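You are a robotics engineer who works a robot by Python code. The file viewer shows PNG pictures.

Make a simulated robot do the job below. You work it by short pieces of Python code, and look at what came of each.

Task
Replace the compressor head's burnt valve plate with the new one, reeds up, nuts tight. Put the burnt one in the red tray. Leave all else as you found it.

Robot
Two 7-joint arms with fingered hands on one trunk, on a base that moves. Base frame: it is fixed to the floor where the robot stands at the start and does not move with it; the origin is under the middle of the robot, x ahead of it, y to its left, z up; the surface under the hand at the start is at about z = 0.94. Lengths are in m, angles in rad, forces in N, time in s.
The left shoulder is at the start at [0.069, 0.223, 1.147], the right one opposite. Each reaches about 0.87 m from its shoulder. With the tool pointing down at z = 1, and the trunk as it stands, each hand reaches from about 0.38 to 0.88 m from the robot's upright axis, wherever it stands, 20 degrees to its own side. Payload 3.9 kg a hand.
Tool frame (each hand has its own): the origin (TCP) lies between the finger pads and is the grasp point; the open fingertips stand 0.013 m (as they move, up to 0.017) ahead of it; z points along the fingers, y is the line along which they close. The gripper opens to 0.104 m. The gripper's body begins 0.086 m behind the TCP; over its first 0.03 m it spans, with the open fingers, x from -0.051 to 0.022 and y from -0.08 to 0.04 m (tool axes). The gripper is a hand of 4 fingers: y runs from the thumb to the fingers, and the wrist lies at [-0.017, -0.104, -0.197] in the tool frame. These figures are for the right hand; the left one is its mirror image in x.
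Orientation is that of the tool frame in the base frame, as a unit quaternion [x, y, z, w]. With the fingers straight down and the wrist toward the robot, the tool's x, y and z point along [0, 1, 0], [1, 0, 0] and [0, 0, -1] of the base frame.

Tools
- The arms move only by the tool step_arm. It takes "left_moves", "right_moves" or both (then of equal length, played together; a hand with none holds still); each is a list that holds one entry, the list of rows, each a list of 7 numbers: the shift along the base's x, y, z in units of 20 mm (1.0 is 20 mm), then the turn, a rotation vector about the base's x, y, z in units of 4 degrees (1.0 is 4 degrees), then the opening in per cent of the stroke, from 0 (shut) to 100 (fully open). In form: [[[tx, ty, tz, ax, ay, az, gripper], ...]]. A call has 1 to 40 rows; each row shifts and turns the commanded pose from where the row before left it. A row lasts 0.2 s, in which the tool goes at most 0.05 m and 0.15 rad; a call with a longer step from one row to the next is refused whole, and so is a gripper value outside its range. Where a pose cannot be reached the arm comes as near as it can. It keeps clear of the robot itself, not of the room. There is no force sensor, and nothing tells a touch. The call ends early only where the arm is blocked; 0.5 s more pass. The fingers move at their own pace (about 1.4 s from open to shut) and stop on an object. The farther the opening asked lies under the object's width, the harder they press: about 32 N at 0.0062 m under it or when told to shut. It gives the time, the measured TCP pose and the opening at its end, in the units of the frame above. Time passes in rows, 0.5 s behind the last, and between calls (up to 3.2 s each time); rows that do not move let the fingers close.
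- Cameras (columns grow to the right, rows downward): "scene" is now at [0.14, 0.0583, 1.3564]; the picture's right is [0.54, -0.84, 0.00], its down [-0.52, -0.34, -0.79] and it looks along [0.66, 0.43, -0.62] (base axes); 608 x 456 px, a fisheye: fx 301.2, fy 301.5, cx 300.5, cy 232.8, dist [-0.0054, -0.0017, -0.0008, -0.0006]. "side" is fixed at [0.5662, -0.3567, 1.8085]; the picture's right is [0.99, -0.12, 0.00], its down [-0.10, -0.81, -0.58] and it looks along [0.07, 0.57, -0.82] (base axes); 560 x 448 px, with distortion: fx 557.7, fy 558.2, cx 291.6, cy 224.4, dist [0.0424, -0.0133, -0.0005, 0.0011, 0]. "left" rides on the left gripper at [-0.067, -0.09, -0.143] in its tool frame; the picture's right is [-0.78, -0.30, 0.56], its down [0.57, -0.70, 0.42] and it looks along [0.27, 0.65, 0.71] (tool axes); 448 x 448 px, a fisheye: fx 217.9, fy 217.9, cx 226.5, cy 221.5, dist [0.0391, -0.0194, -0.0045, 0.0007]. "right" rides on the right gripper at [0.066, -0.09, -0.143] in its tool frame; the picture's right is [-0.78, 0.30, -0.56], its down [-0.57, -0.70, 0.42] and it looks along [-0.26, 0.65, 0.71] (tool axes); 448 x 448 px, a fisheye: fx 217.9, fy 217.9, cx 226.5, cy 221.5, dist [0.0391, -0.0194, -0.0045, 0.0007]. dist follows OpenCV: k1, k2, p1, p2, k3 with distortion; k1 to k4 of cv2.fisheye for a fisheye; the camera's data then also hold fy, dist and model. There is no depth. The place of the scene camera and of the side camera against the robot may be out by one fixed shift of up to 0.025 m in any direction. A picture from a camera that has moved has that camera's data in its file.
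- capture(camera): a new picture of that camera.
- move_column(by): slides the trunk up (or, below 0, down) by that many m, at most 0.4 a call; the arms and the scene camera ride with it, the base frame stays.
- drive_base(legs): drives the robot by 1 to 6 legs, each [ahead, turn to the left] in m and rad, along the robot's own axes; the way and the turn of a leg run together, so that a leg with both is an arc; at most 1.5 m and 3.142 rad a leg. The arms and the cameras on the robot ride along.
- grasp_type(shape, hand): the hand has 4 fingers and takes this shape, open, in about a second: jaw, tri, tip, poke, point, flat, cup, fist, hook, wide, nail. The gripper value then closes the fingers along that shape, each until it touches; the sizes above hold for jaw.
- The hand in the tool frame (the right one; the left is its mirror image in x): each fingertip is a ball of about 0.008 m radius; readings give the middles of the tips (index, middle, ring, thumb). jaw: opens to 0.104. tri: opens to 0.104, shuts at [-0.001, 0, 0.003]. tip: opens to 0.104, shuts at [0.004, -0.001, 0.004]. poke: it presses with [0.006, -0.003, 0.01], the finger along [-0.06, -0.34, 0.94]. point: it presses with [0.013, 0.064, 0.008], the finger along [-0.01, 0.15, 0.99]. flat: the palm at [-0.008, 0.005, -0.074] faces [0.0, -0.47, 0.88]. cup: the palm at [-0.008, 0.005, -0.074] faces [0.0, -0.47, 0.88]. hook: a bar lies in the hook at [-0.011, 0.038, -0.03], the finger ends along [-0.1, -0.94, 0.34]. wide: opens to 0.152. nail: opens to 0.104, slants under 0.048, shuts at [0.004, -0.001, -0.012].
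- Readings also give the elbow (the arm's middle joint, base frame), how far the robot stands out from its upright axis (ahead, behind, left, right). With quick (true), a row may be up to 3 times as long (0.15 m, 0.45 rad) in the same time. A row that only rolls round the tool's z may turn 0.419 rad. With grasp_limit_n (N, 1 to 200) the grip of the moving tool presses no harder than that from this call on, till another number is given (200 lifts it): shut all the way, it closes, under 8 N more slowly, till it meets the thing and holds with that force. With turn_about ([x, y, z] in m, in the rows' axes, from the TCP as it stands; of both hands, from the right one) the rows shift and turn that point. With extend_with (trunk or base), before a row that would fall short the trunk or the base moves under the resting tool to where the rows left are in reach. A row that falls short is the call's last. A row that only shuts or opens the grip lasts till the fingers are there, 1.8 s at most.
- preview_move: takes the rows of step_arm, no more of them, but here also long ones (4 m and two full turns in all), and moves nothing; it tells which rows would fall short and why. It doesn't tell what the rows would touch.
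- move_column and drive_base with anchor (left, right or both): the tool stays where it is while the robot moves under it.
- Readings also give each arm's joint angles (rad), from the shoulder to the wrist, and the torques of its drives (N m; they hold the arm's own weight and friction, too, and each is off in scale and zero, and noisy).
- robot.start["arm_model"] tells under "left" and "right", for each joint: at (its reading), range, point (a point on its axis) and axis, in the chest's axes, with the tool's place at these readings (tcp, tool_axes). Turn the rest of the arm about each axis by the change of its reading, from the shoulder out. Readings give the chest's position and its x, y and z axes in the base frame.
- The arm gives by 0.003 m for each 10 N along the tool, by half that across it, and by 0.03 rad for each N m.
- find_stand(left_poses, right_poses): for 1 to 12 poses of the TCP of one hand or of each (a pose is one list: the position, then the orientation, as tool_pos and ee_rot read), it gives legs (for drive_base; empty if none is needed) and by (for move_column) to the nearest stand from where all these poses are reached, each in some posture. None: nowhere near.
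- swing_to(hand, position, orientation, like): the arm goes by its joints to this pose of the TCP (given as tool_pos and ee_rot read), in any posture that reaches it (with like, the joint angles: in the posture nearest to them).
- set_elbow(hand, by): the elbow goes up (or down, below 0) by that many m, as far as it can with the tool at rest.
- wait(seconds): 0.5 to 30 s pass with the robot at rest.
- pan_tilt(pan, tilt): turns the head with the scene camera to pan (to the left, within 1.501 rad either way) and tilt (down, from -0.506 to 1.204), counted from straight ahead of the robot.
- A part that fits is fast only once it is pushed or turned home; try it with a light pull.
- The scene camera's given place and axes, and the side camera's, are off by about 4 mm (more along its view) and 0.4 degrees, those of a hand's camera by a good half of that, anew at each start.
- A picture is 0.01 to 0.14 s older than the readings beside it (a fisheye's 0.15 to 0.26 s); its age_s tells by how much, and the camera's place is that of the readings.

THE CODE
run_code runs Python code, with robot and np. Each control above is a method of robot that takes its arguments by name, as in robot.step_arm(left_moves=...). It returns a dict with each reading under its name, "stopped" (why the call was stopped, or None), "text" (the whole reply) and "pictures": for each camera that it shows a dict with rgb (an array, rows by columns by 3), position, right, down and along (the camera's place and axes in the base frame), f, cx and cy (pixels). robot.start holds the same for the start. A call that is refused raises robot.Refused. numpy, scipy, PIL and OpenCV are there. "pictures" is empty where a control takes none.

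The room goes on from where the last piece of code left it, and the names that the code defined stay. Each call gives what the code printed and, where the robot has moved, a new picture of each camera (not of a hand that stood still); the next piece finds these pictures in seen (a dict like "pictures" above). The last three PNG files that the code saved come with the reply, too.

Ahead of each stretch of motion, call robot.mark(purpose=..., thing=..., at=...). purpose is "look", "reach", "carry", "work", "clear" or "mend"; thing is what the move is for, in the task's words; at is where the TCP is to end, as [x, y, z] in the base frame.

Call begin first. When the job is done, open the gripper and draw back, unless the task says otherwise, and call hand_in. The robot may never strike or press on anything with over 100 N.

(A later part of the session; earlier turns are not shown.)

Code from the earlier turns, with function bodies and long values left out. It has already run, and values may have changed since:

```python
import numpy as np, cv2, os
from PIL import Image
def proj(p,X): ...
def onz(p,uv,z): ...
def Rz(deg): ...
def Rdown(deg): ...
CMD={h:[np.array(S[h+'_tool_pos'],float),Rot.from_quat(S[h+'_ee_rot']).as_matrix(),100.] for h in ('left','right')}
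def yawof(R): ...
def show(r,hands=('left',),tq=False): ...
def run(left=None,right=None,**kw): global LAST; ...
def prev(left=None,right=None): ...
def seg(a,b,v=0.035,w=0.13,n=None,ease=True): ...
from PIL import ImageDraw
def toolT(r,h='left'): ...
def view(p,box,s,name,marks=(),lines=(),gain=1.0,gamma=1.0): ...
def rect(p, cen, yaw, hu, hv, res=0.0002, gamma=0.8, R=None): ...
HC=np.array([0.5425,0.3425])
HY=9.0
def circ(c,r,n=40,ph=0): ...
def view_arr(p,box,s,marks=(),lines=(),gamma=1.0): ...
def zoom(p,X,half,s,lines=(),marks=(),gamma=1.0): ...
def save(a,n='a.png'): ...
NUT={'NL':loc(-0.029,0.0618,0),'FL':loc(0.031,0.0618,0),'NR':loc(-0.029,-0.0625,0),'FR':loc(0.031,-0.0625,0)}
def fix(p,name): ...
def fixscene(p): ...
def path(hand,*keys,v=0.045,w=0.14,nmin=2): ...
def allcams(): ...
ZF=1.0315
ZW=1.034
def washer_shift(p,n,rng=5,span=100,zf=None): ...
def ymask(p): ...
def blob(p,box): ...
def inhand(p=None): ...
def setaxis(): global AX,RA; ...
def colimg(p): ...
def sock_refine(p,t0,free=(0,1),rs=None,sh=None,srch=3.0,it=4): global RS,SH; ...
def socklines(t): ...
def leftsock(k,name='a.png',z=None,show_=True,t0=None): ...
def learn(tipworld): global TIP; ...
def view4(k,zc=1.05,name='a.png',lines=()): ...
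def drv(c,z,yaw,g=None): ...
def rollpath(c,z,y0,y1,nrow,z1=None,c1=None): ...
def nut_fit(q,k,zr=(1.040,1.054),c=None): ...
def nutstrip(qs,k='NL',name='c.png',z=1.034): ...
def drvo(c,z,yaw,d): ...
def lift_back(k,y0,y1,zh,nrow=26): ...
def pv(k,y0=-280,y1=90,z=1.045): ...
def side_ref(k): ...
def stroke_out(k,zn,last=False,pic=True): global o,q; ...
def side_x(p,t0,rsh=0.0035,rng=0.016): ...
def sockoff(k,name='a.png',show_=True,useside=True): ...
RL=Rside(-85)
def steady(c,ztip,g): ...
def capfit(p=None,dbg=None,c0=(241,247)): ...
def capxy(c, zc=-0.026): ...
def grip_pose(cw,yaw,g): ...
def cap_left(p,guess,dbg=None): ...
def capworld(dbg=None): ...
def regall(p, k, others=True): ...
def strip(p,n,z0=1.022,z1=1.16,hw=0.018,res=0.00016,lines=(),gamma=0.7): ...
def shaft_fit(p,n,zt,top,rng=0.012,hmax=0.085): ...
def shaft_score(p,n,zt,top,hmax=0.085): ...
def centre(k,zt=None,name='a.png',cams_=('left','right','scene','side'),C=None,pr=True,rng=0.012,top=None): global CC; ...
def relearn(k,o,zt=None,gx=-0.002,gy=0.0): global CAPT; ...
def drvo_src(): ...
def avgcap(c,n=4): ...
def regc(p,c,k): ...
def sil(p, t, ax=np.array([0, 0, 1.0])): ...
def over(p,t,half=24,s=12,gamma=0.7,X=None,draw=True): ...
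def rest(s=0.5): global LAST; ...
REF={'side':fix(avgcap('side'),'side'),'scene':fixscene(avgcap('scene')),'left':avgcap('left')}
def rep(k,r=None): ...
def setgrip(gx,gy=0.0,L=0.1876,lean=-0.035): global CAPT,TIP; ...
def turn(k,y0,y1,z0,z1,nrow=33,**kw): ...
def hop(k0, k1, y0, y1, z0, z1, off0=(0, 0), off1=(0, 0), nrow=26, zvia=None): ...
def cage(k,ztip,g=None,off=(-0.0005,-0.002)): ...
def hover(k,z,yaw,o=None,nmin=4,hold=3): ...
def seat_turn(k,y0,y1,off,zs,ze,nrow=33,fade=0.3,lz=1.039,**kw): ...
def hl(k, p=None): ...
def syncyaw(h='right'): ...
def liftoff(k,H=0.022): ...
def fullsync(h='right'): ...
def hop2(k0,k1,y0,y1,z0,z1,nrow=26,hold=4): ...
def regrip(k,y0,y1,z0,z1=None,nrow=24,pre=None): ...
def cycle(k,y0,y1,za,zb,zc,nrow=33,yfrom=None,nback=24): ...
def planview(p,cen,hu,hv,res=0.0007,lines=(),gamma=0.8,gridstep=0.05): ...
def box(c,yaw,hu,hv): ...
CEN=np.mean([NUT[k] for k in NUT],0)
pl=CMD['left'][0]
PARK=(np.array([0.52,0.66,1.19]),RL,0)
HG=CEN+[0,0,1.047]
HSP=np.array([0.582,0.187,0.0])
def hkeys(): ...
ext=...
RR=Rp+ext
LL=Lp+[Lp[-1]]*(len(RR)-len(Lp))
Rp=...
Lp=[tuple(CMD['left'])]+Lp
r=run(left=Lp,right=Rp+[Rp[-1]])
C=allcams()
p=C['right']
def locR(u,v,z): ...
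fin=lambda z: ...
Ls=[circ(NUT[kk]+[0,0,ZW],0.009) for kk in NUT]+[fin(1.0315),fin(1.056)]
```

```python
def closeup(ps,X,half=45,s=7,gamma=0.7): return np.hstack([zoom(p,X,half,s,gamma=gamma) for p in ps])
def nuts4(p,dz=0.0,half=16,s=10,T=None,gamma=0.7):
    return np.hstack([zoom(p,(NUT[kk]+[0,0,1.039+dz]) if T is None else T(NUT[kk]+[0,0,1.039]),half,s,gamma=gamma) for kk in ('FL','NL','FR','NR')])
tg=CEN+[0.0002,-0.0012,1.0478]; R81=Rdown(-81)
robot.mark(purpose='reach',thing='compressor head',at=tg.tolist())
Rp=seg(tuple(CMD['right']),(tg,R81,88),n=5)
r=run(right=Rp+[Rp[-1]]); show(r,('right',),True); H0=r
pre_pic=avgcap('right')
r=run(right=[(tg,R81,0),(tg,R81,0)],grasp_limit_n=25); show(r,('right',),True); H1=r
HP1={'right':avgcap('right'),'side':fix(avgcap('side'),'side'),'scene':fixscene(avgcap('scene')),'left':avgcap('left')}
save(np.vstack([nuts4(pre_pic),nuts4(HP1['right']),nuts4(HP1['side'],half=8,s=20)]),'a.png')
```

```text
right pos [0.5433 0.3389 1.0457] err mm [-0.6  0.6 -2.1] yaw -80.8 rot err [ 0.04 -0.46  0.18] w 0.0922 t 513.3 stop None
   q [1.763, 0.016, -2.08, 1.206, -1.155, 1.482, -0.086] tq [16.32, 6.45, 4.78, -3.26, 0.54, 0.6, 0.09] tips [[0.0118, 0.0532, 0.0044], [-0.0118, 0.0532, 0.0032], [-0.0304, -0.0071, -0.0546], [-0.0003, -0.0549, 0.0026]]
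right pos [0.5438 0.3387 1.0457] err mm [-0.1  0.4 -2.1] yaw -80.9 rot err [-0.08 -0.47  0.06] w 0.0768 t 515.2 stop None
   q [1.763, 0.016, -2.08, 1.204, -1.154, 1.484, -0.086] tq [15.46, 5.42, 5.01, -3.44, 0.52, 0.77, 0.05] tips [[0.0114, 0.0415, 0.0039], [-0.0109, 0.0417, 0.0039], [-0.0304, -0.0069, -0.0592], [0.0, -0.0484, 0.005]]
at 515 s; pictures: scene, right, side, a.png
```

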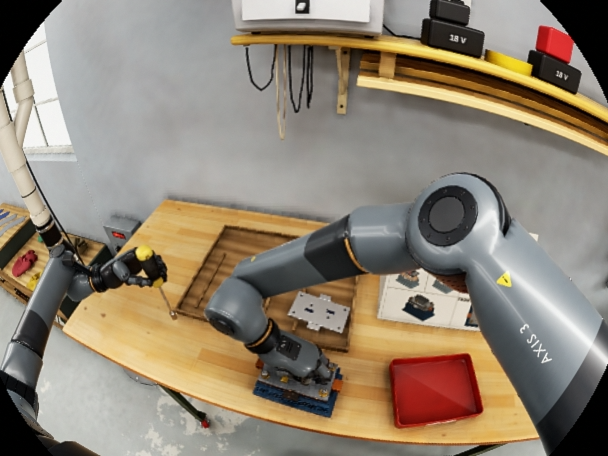

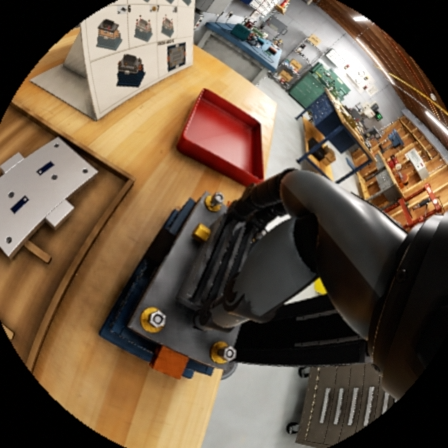

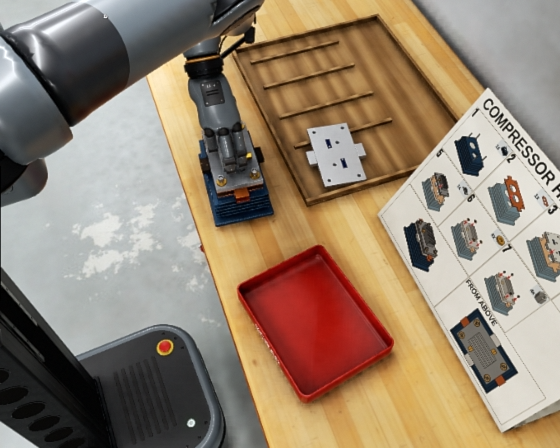

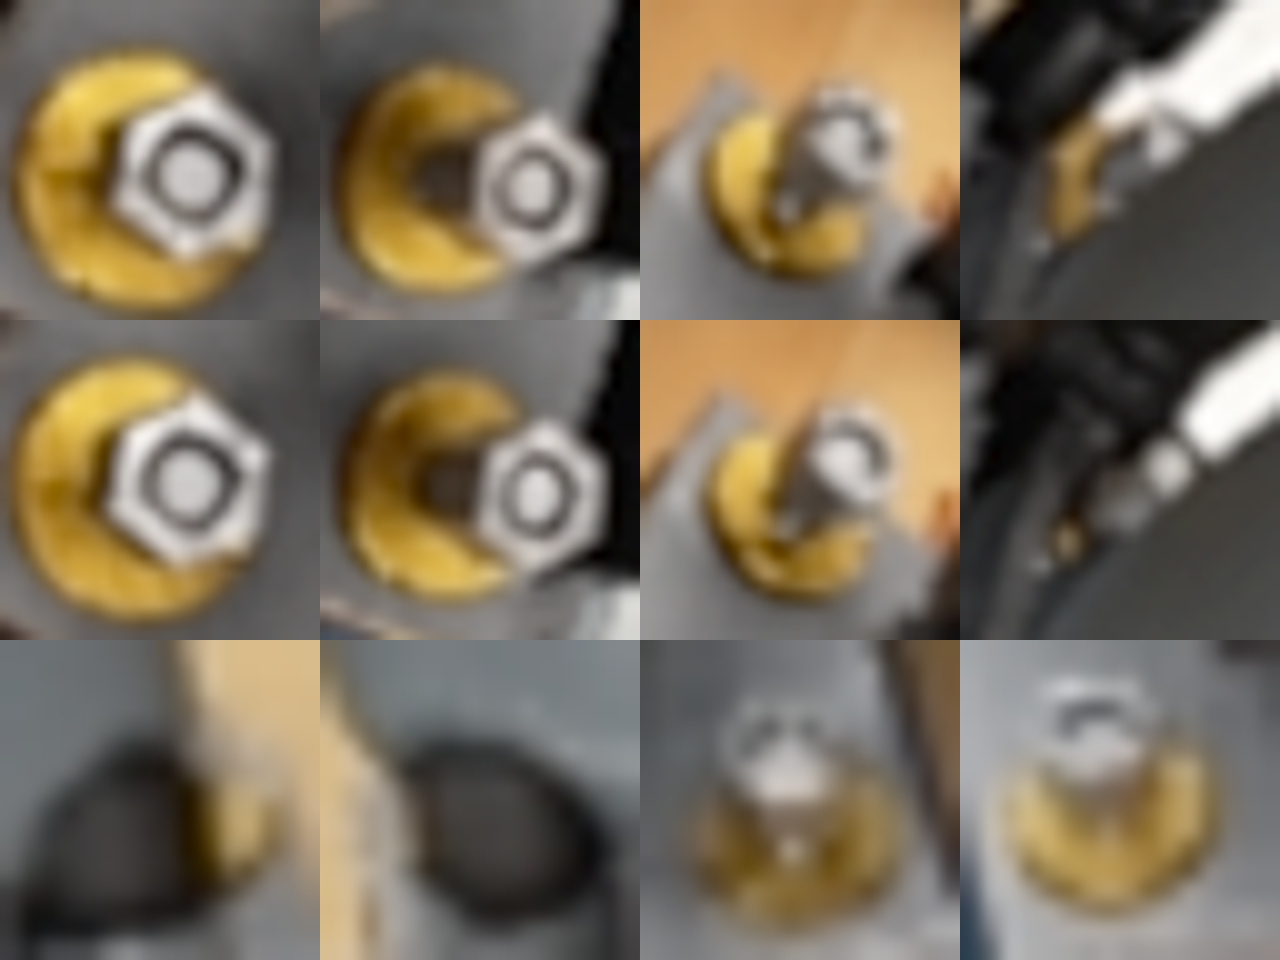

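```python
robot.mark(purpose='carry',thing='compressor head',at=(tg+[0,0,0.012]).tolist())
Rp=[(tg+[0,0,d],R81,0) for d in (0.001,0.003,0.005,0.007,0.009,0.011,0.012,0.012)]
r=run(right=Rp); show(r,('right',),True); H2=r
HP2={'right':avgcap('right'),'side':fix(avgcap('side'),'side'),'scene':fixscene(avgcap('scene')),'left':avgcap('left')}
dz=toolT(H2,'right')[0][2]-toolT(H1,'right')[0][2]; print(dz)
save(np.vstack([nuts4(HP1['right']),nuts4(HP2['right'],dz),nuts4(HP2['side'],dz,half=8,s=20)]),'a.png')
save(np.vstack([closeup([HP1[c],HP2[c]],CEN+[0,0,1.03],h,s) for c,h,s in (('side',50,6),('left',50,6))]),'b.png')
```

```text
right pos [0.544  0.3385 1.0569] err mm [ 0.1  0.2 -2.9] yaw -80.9 rot err [ 0.04 -0.46  0.06] w 0.0751 t 517.0 stop None
   q [1.784, 0.033, -2.066, 1.229, -1.148, 1.492, -0.084] tq [17.44, 6.51, 5.86, -4.4, 0.56, 1.3, 0.1] tips [[0.0107, 0.0404, 0.0037], [-0.0106, 0.041, 0.0034], [-0.0301, -0.0052, -0.0632], [-0.0008, -0.0457, 0.0039]]
0.011199999999999877
at 517 s; pictures: scene, right, side, a.png, b.png
```

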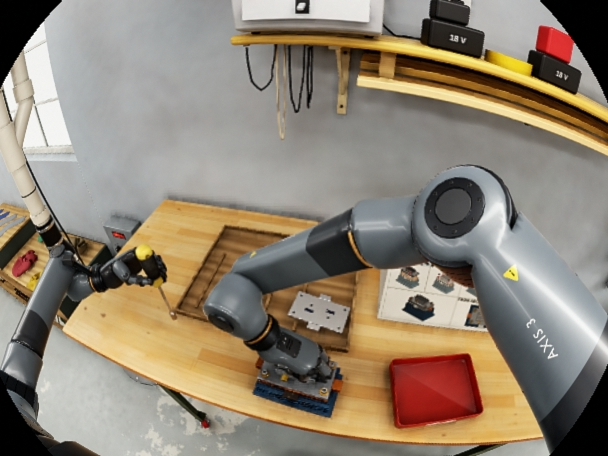

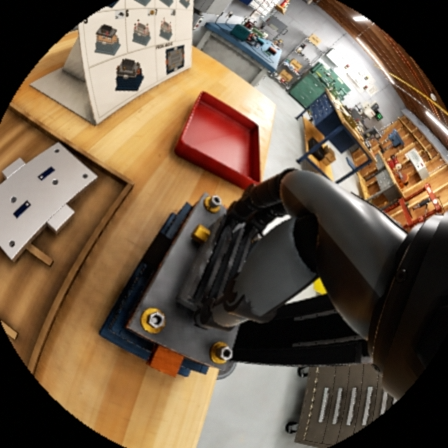

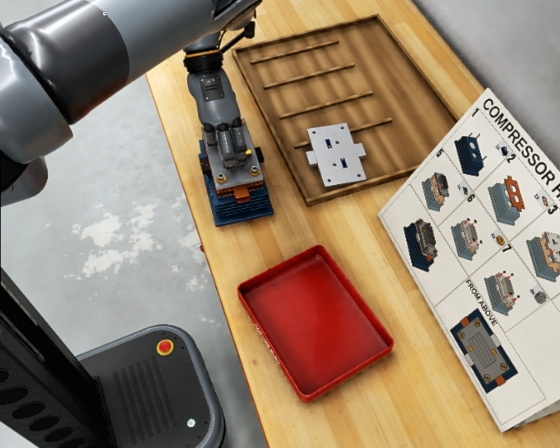

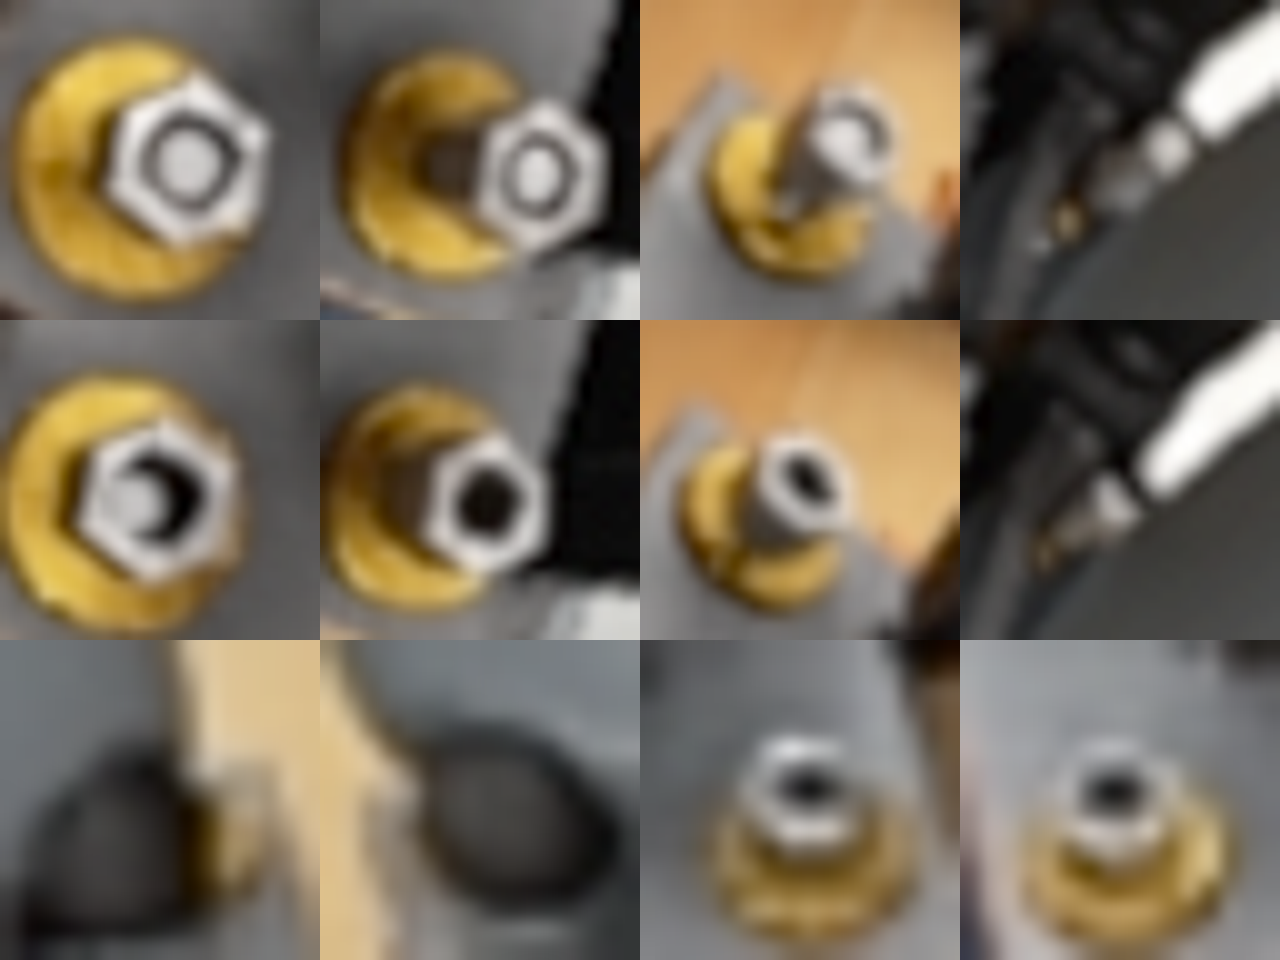

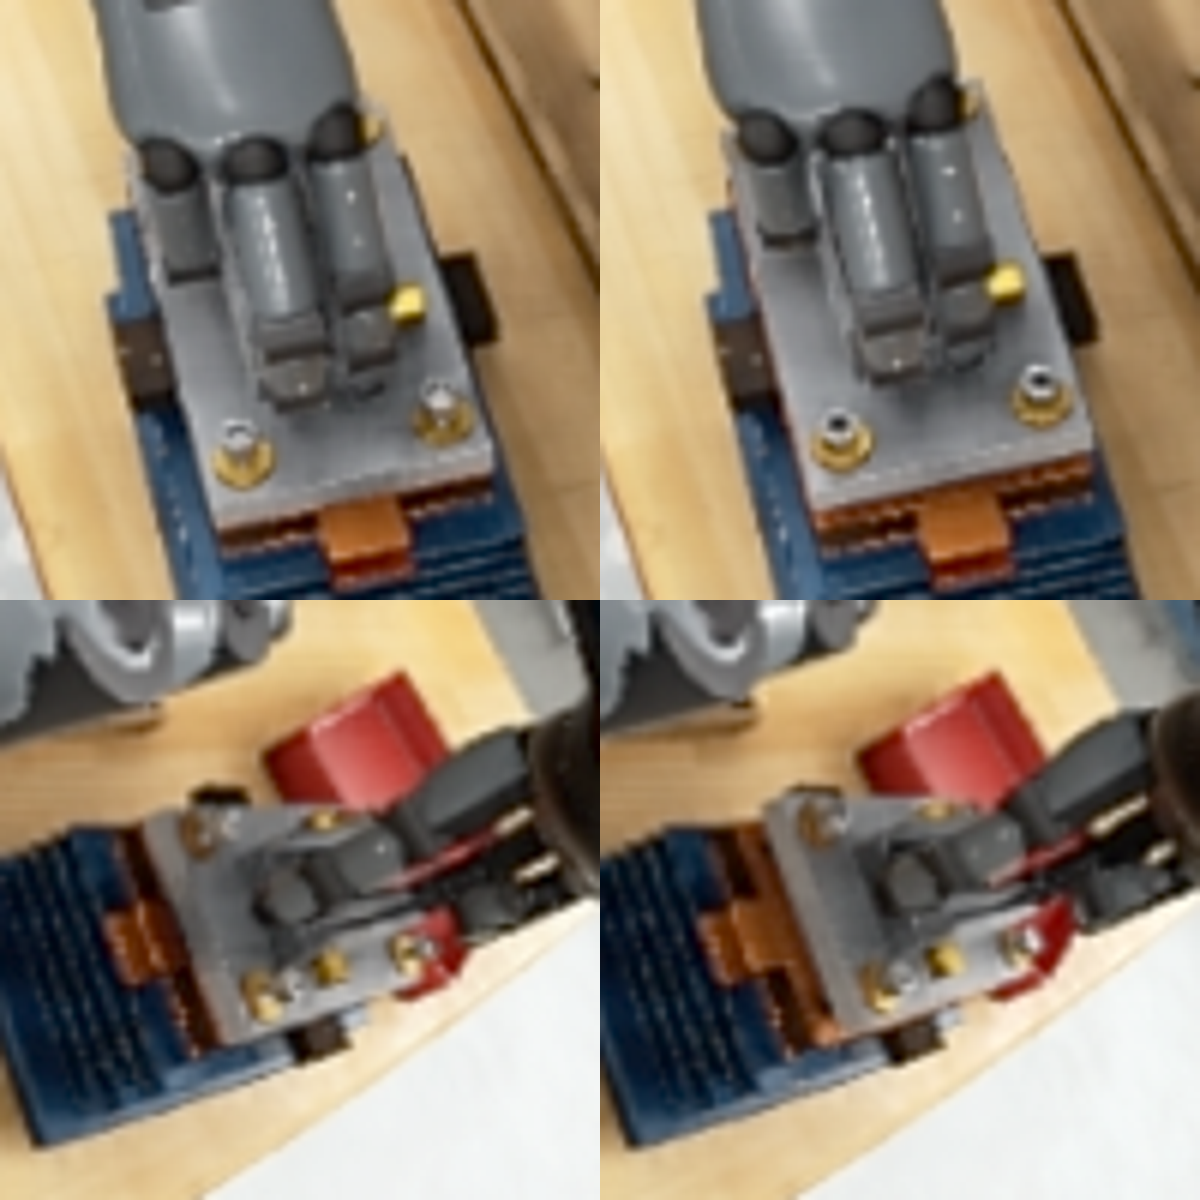

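```python
robot.mark(purpose='carry',thing='compressor head',at=(tg+[0,0,0.036]).tolist())
Rp=[(tg+[0,0,d],R81,0) for d in (0.0135,0.016,0.019,0.022,0.025,0.029,0.033,0.036,0.036)]
r=run(right=Rp); show(r,('right',),True); H3=r
HP3={'right':avgcap('right'),'side':fix(avgcap('side'),'side'),'scene':fixscene(avgcap('scene')),'left':avgcap('left')}
def inhand(ps,pix,half=16,s=10,gamma=0.7):
    return np.vstack([np.hstack([view_arr(p,(int(u[0])-half,int(u[1])-half,int(u[0])+half,int(u[1])+half),s,gamma=gamma) for u in pix]) for p in ps])
PIXH=[proj(HP1['right'],NUT[kk]+[0,0,1.039]) for kk in ('FL','NL','FR','NR')]
dz=toolT(H3,'right')[0][2]-toolT(H1,'right')[0][2]; print(dz)
save(np.vstack([inhand([HP1['right'],HP2['right'],HP3['right']],PIXH),nuts4(HP3['side'],dz,half=8,s=20)]),'a.png')
save(np.vstack([closeup([HP2[c],HP3[c]],CEN+[0,0,1.04],h,s) for c,h,s in (('side',50,6),('left',50,6))]),'b.png')
```

```text
right pos [0.543  0.3389 1.0835] err mm [-0.9  0.6 -0.3] yaw -80.7 rot err [-0.08 -0.47  0.29] w 0.0749 t 518.9 stop None
   q [1.833, 0.077, -2.033, 1.281, -1.136, 1.52, -0.079] tq [17.51, 7.46, 6.03, -4.08, 0.65, 1.28, 0.11] tips [[0.0107, 0.0404, 0.0037], [-0.0106, 0.041, 0.0034], [-0.0299, -0.0038, -0.0637], [-0.0008, -0.0457, 0.0039]]
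0.037799999999999834
at 519 s; pictures: scene, right, side, a.png, b.png
```

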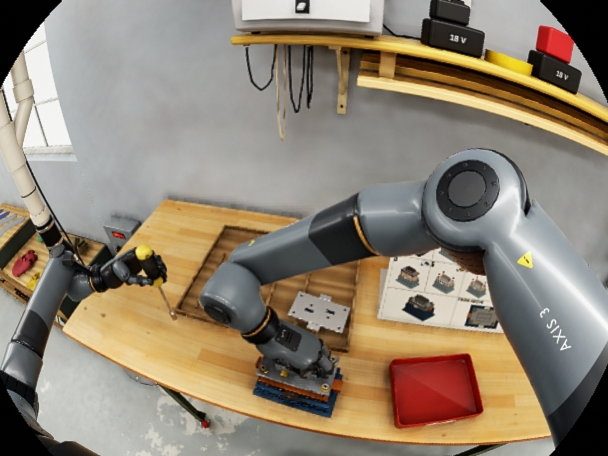

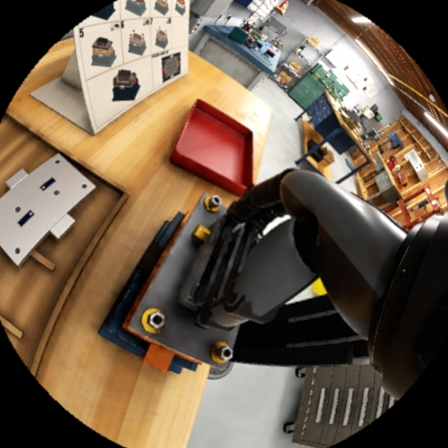

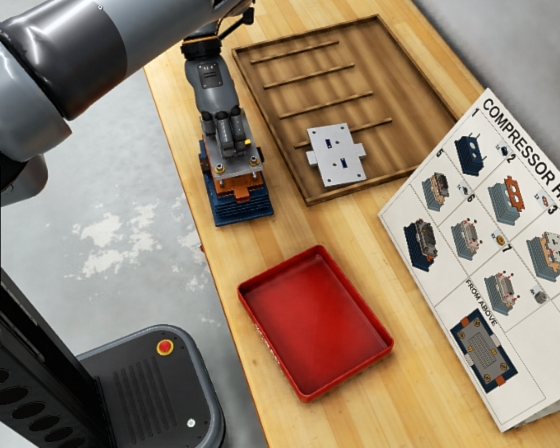

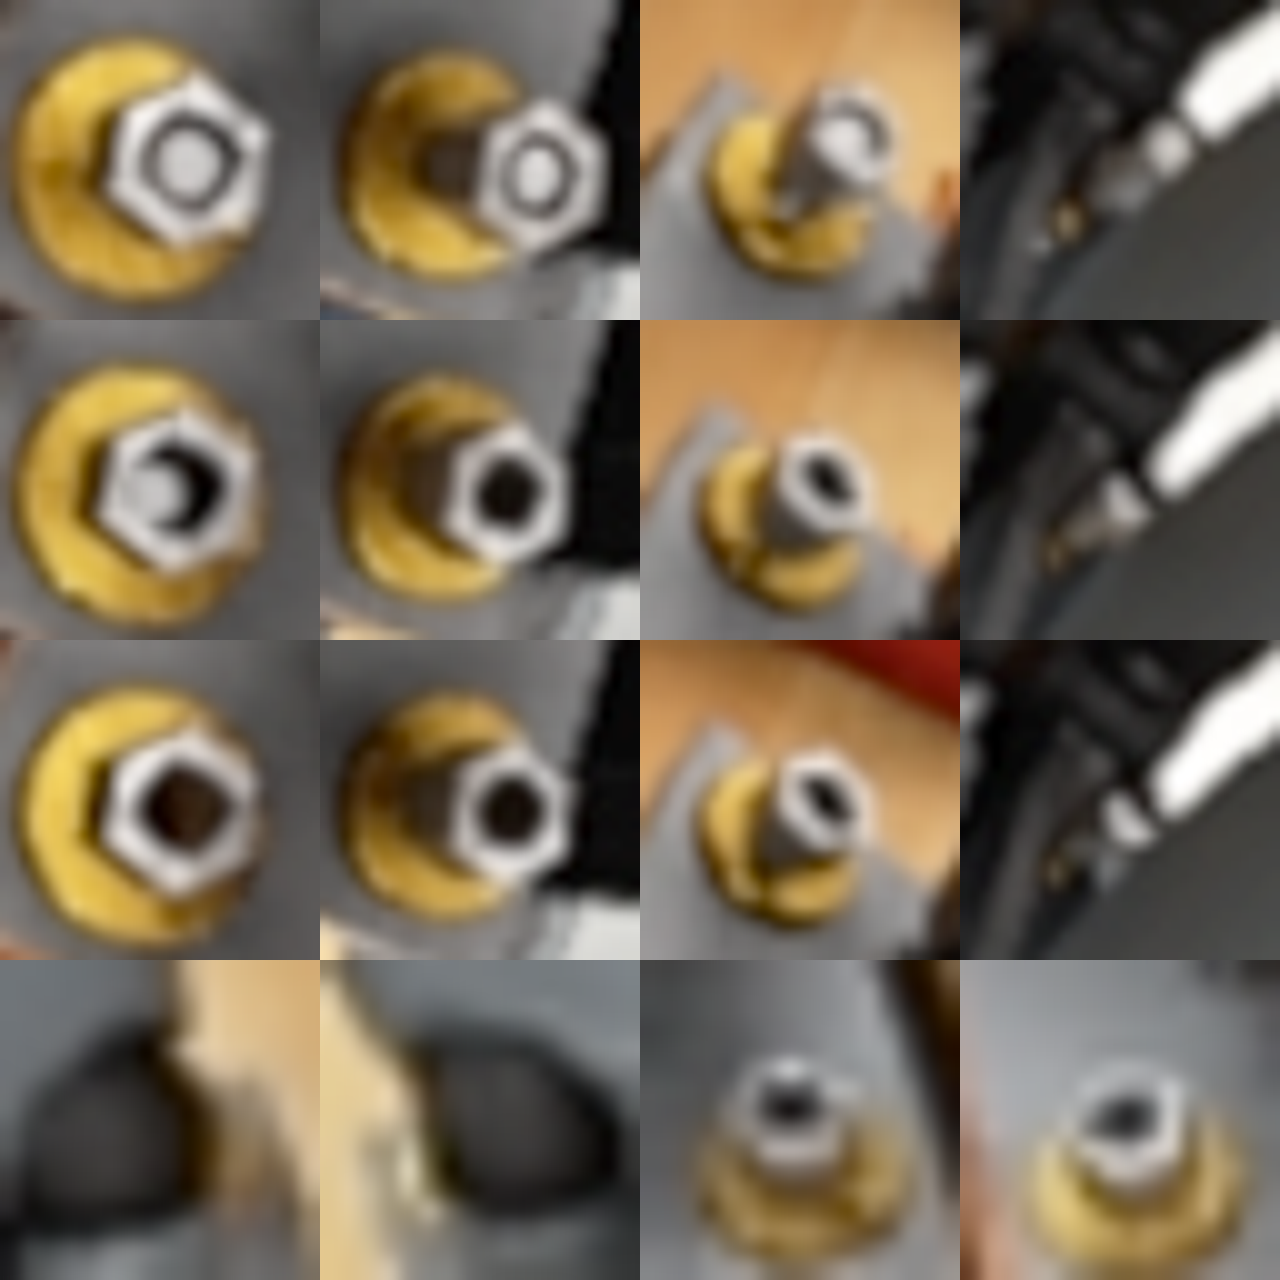

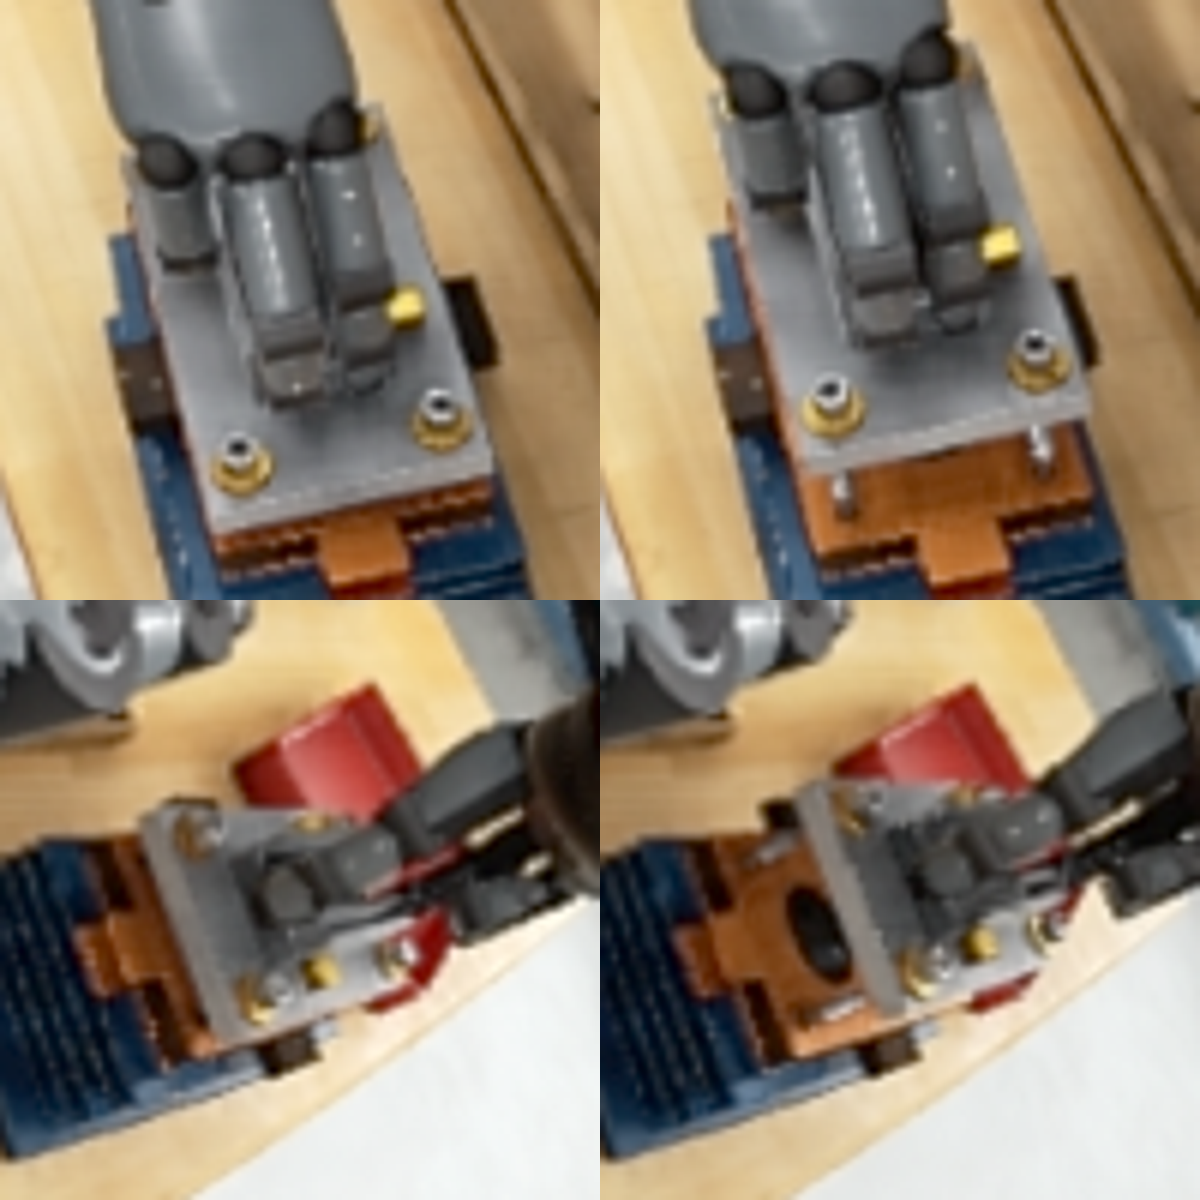

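```python
HSP=np.array([0.572,0.187,0.0]); HYAW=16; RH=Rdown(HYAW)
robot.mark(purpose='carry',thing='compressor head',at=(HSP+[0,0,0.965]).tolist())
Rp=path('right',(np.array([0.549,0.305,1.097]),Rdown(-62),0),(np.array([0.566,0.21,1.092]),Rdown(0),0),(HSP+[0,0,1.055],Rdown(HYAW-1),0),(HSP+[0,0,1.015],RH,0),v=0.02,w=0.10)
print(len(Rp)); print(np.round([np.r_[p[0],yawof(p[1])] for p in Rp[::2]],3)); print(prev(None,Rp).split('\n')[0])
```

```text
23
[[  0.545   0.334   1.086 -78.479]
 [  0.546   0.322   1.092 -71.888]
 [  0.549   0.308   1.097 -63.57 ]
 [  0.551   0.292   1.097 -53.933]
 [  0.554   0.275   1.097 -43.382]
 [  0.557   0.259   1.096 -32.324]
 [  0.56    0.242   1.095 -21.164]
 [  0.563   0.226   1.094 -10.308]
 [  0.566   0.21    1.092  -0.164]
 [  0.57    0.193   1.076   8.864]
 [  0.572   0.187   1.049  15.197]
 [  0.572   0.187   1.015  16.   ]]
every row is in reach
at 519 s; pictures: scene, side
```

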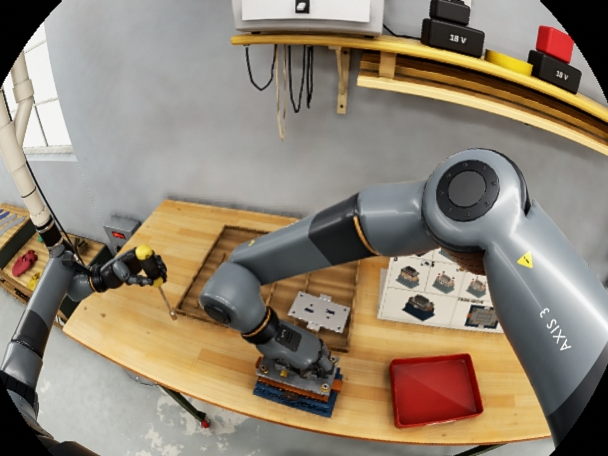

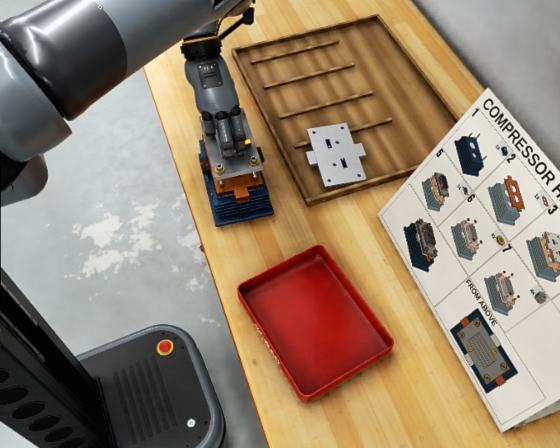

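```python
Rp+=[(HSP+[0,0,z],RH,0) for z in (1.006,1.002,1.002)]
r=run(right=Rp); show(r,('right',),True); H4=r
HP4={'right':avgcap('right'),'side':fix(avgcap('side'),'side'),'scene':fixscene(avgcap('scene'))}
def Tfrom(r0,r1,h='right'):
    p0,R0_=toolT(r0,h); p1,R1_=toolT(r1,h); return lambda X:(np.array(X)-p0)@R0_@R1_.T+p1
T=Tfrom(H1,H4); out=T(box(CEN+[0,0,1.0315],HY,0.042,0.074)); print(np.round(out,3))
fp=out.copy(); fp[:,2]=0.942
save(inhand([HP3['right'],HP4['right']],PIXH),'a.png')
save(np.hstack([zoom(HP4['side'],HSP+[0,0,0.97],80,4,[out,fp],gamma=0.8),zoom(HP4['scene'],HSP+[0,0,0.97],80,4,[out,fp],gamma=0.8)]),'b.png')
save(planview(HP4['right'],(0.58,0.19,0.942),0.15,0.15,0.0004,lines=[fp]),'c.png')
```

```text
right pos [0.5724 0.1874 1.0009] err mm [ 0.4  0.4 -1.1] yaw 15.8 rot err [ 0.6  -0.16 -0.15] w 0.0748 t 524.3 stop None
   q [1.902, 0.298, -2.41, 2.149, -2.585, 1.023, -0.346] tq [15.34, 4.83, 2.62, -0.4, 0.06, 1.04, 0.06] tips [[0.0107, 0.0404, 0.0037], [-0.0106, 0.041, 0.0034], [-0.0299, -0.0038, -0.0637], [-0.0008, -0.0457, 0.0039]]
[[0.489 0.208 0.987]
 [0.631 0.248 0.987]
 [0.654 0.167 0.987]
 [0.512 0.127 0.986]
 [0.489 0.208 0.987]]
at 524 s; pictures: scene, right, side, a.png, b.png, c.png
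```

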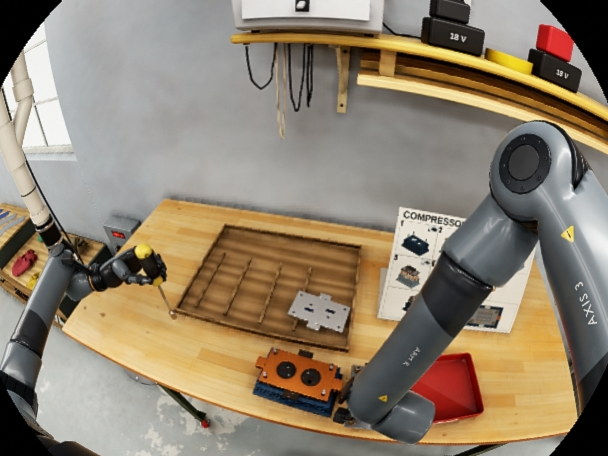

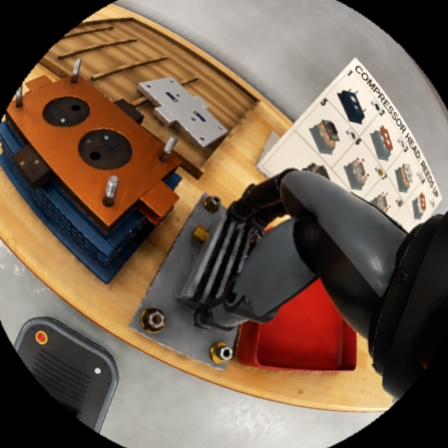

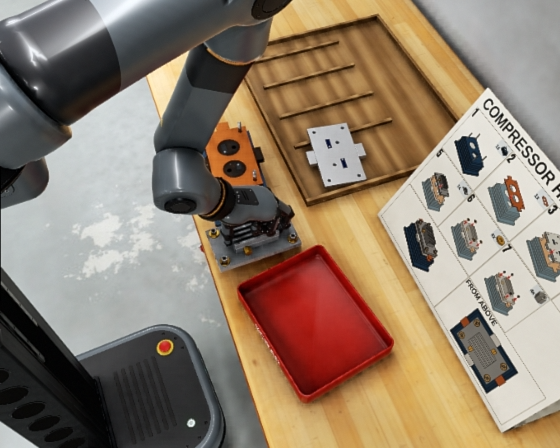

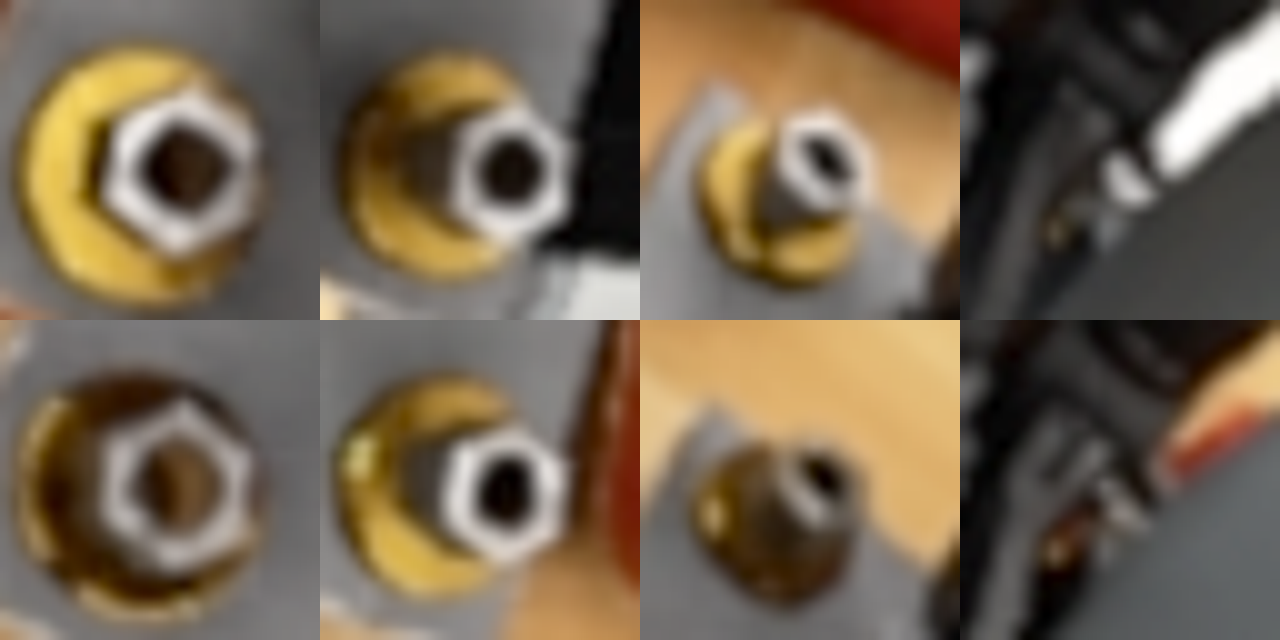

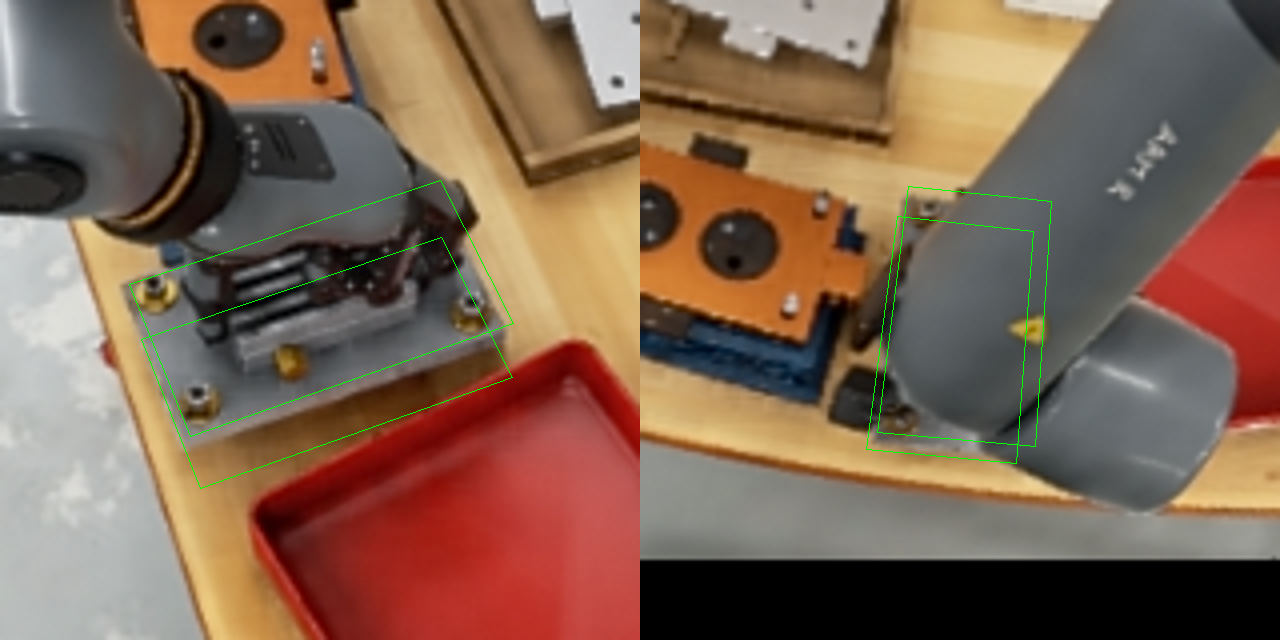

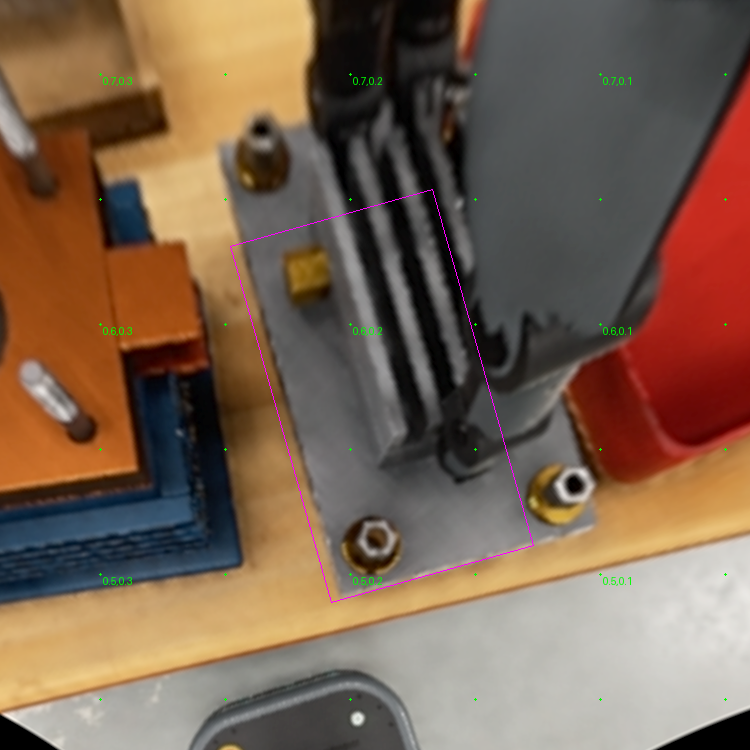

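```python
HP4['right_hover']=HP4['right']
Rp=[(HSP+[0,0,z],RH,0) for z in (0.998,0.990,0.981,0.975,0.971,0.9685,0.9665,0.965,0.9635,0.9625,0.9625)]
r=run(right=Rp); show(r,('right',),True); H5=r
HP5={'right':avgcap('right'),'side':fix(avgcap('side'),'side'),'scene':fixscene(avgcap('scene'))}
save(inhand([HP4['right'],HP5['right']],PIXH),'a.png')
save(closeup([HP4['side'],HP5['side']],HSP+[0,0,0.96],64,5),'b.png')
```

```text
right pos [0.5726 0.1877 0.9675] err mm [0.6 0.7 5. ] yaw 16.1 rot err [ 0.37 -0.28  0.1 ] w 0.0742 t 526.6 stop None
   q [1.796, 0.251, -2.433, 2.054, -2.634, 1.042, -0.339] tq [11.46, 3.17, 2.09, 0.59, 0.17, -0.54, -0.08] tips [[0.0097, 0.0394, 0.0041], [-0.0114, 0.0392, 0.0029], [-0.0299, -0.0038, -0.0637], [-0.0007, -0.047, 0.0043]]
at 527 s; pictures: scene, right, side, a.png, b.png
```

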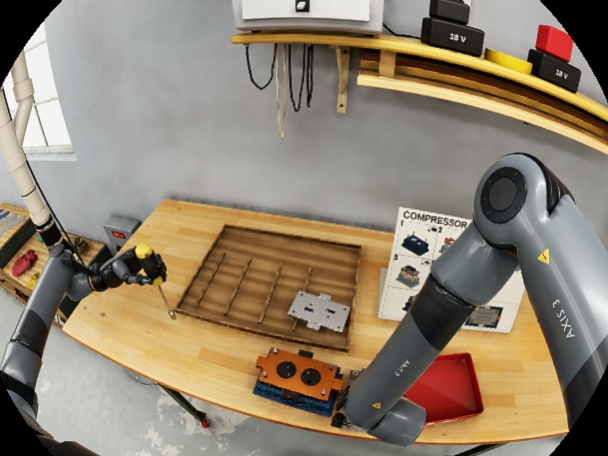

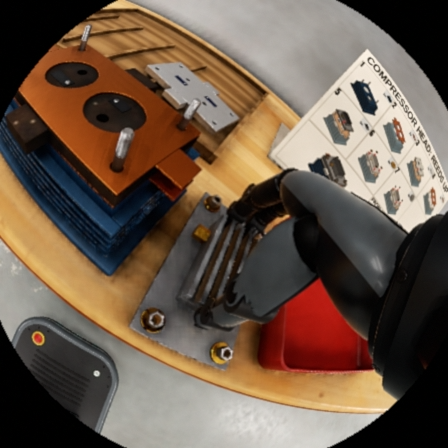

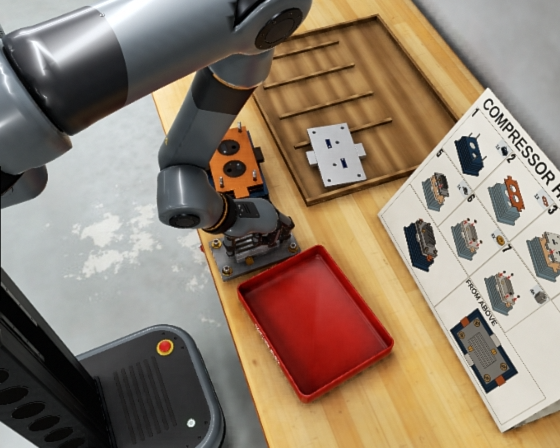

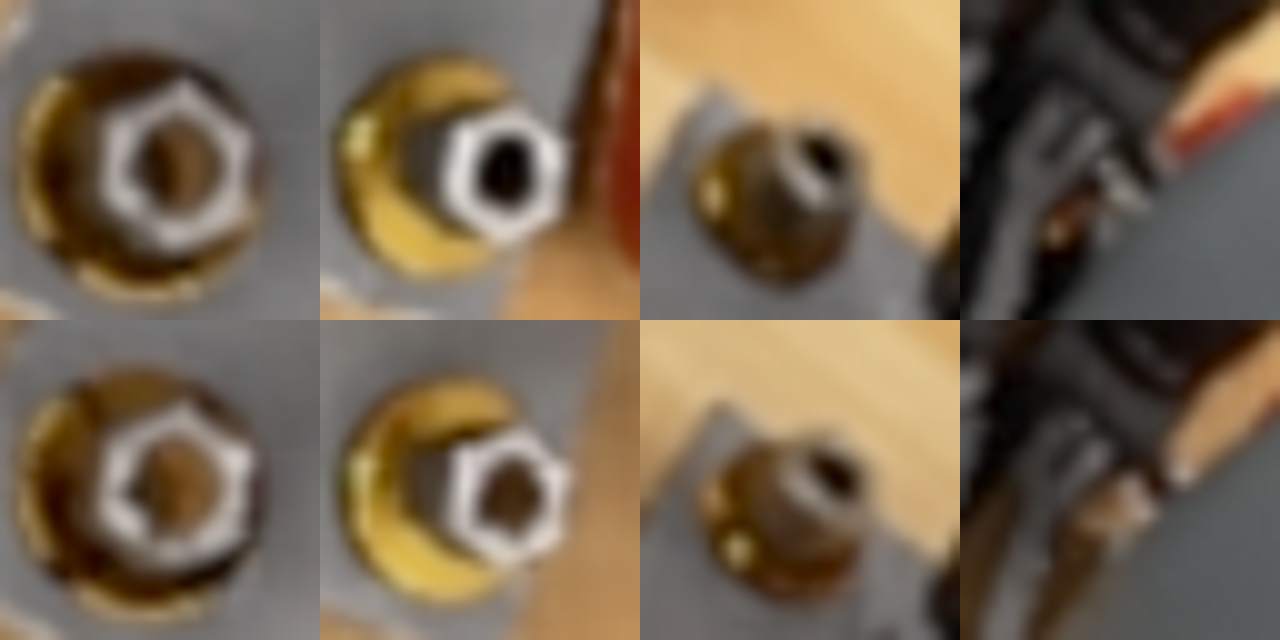

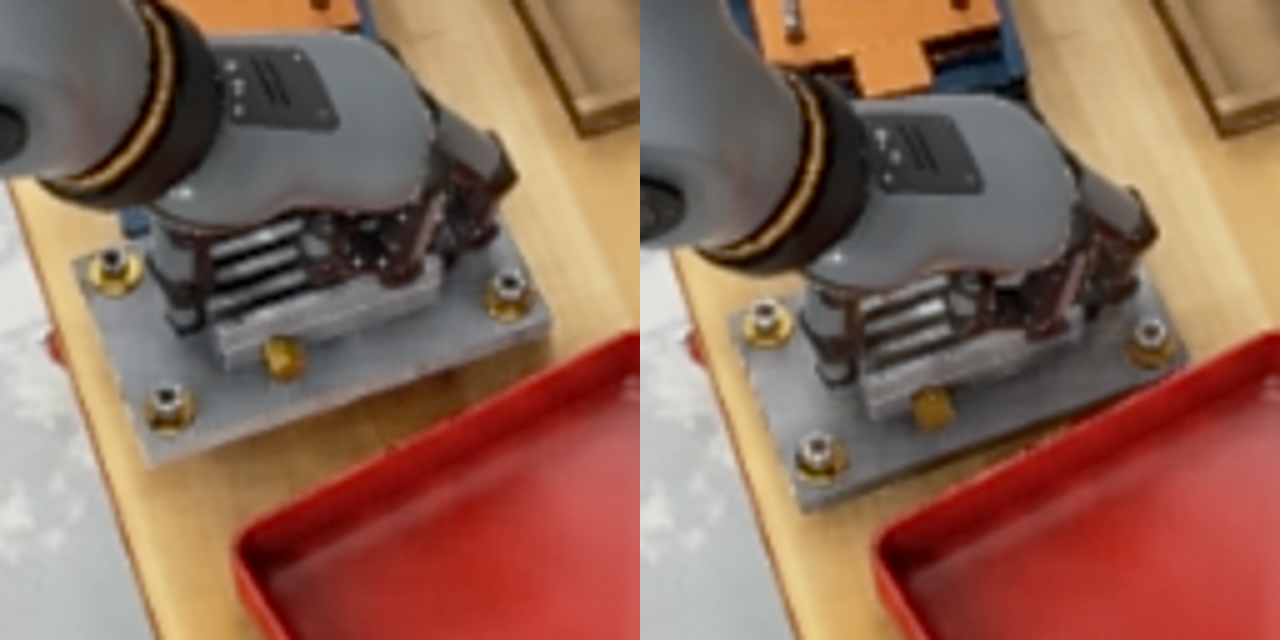

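```python
view(HP5['right'],(0,10,240,290),5,'a.png',gamma=0.6)
view(HP4['right'],(0,40,220,290),5,'b.png',gamma=0.6)
```

```text
at 527 s; pictures: a.png, b.png
```

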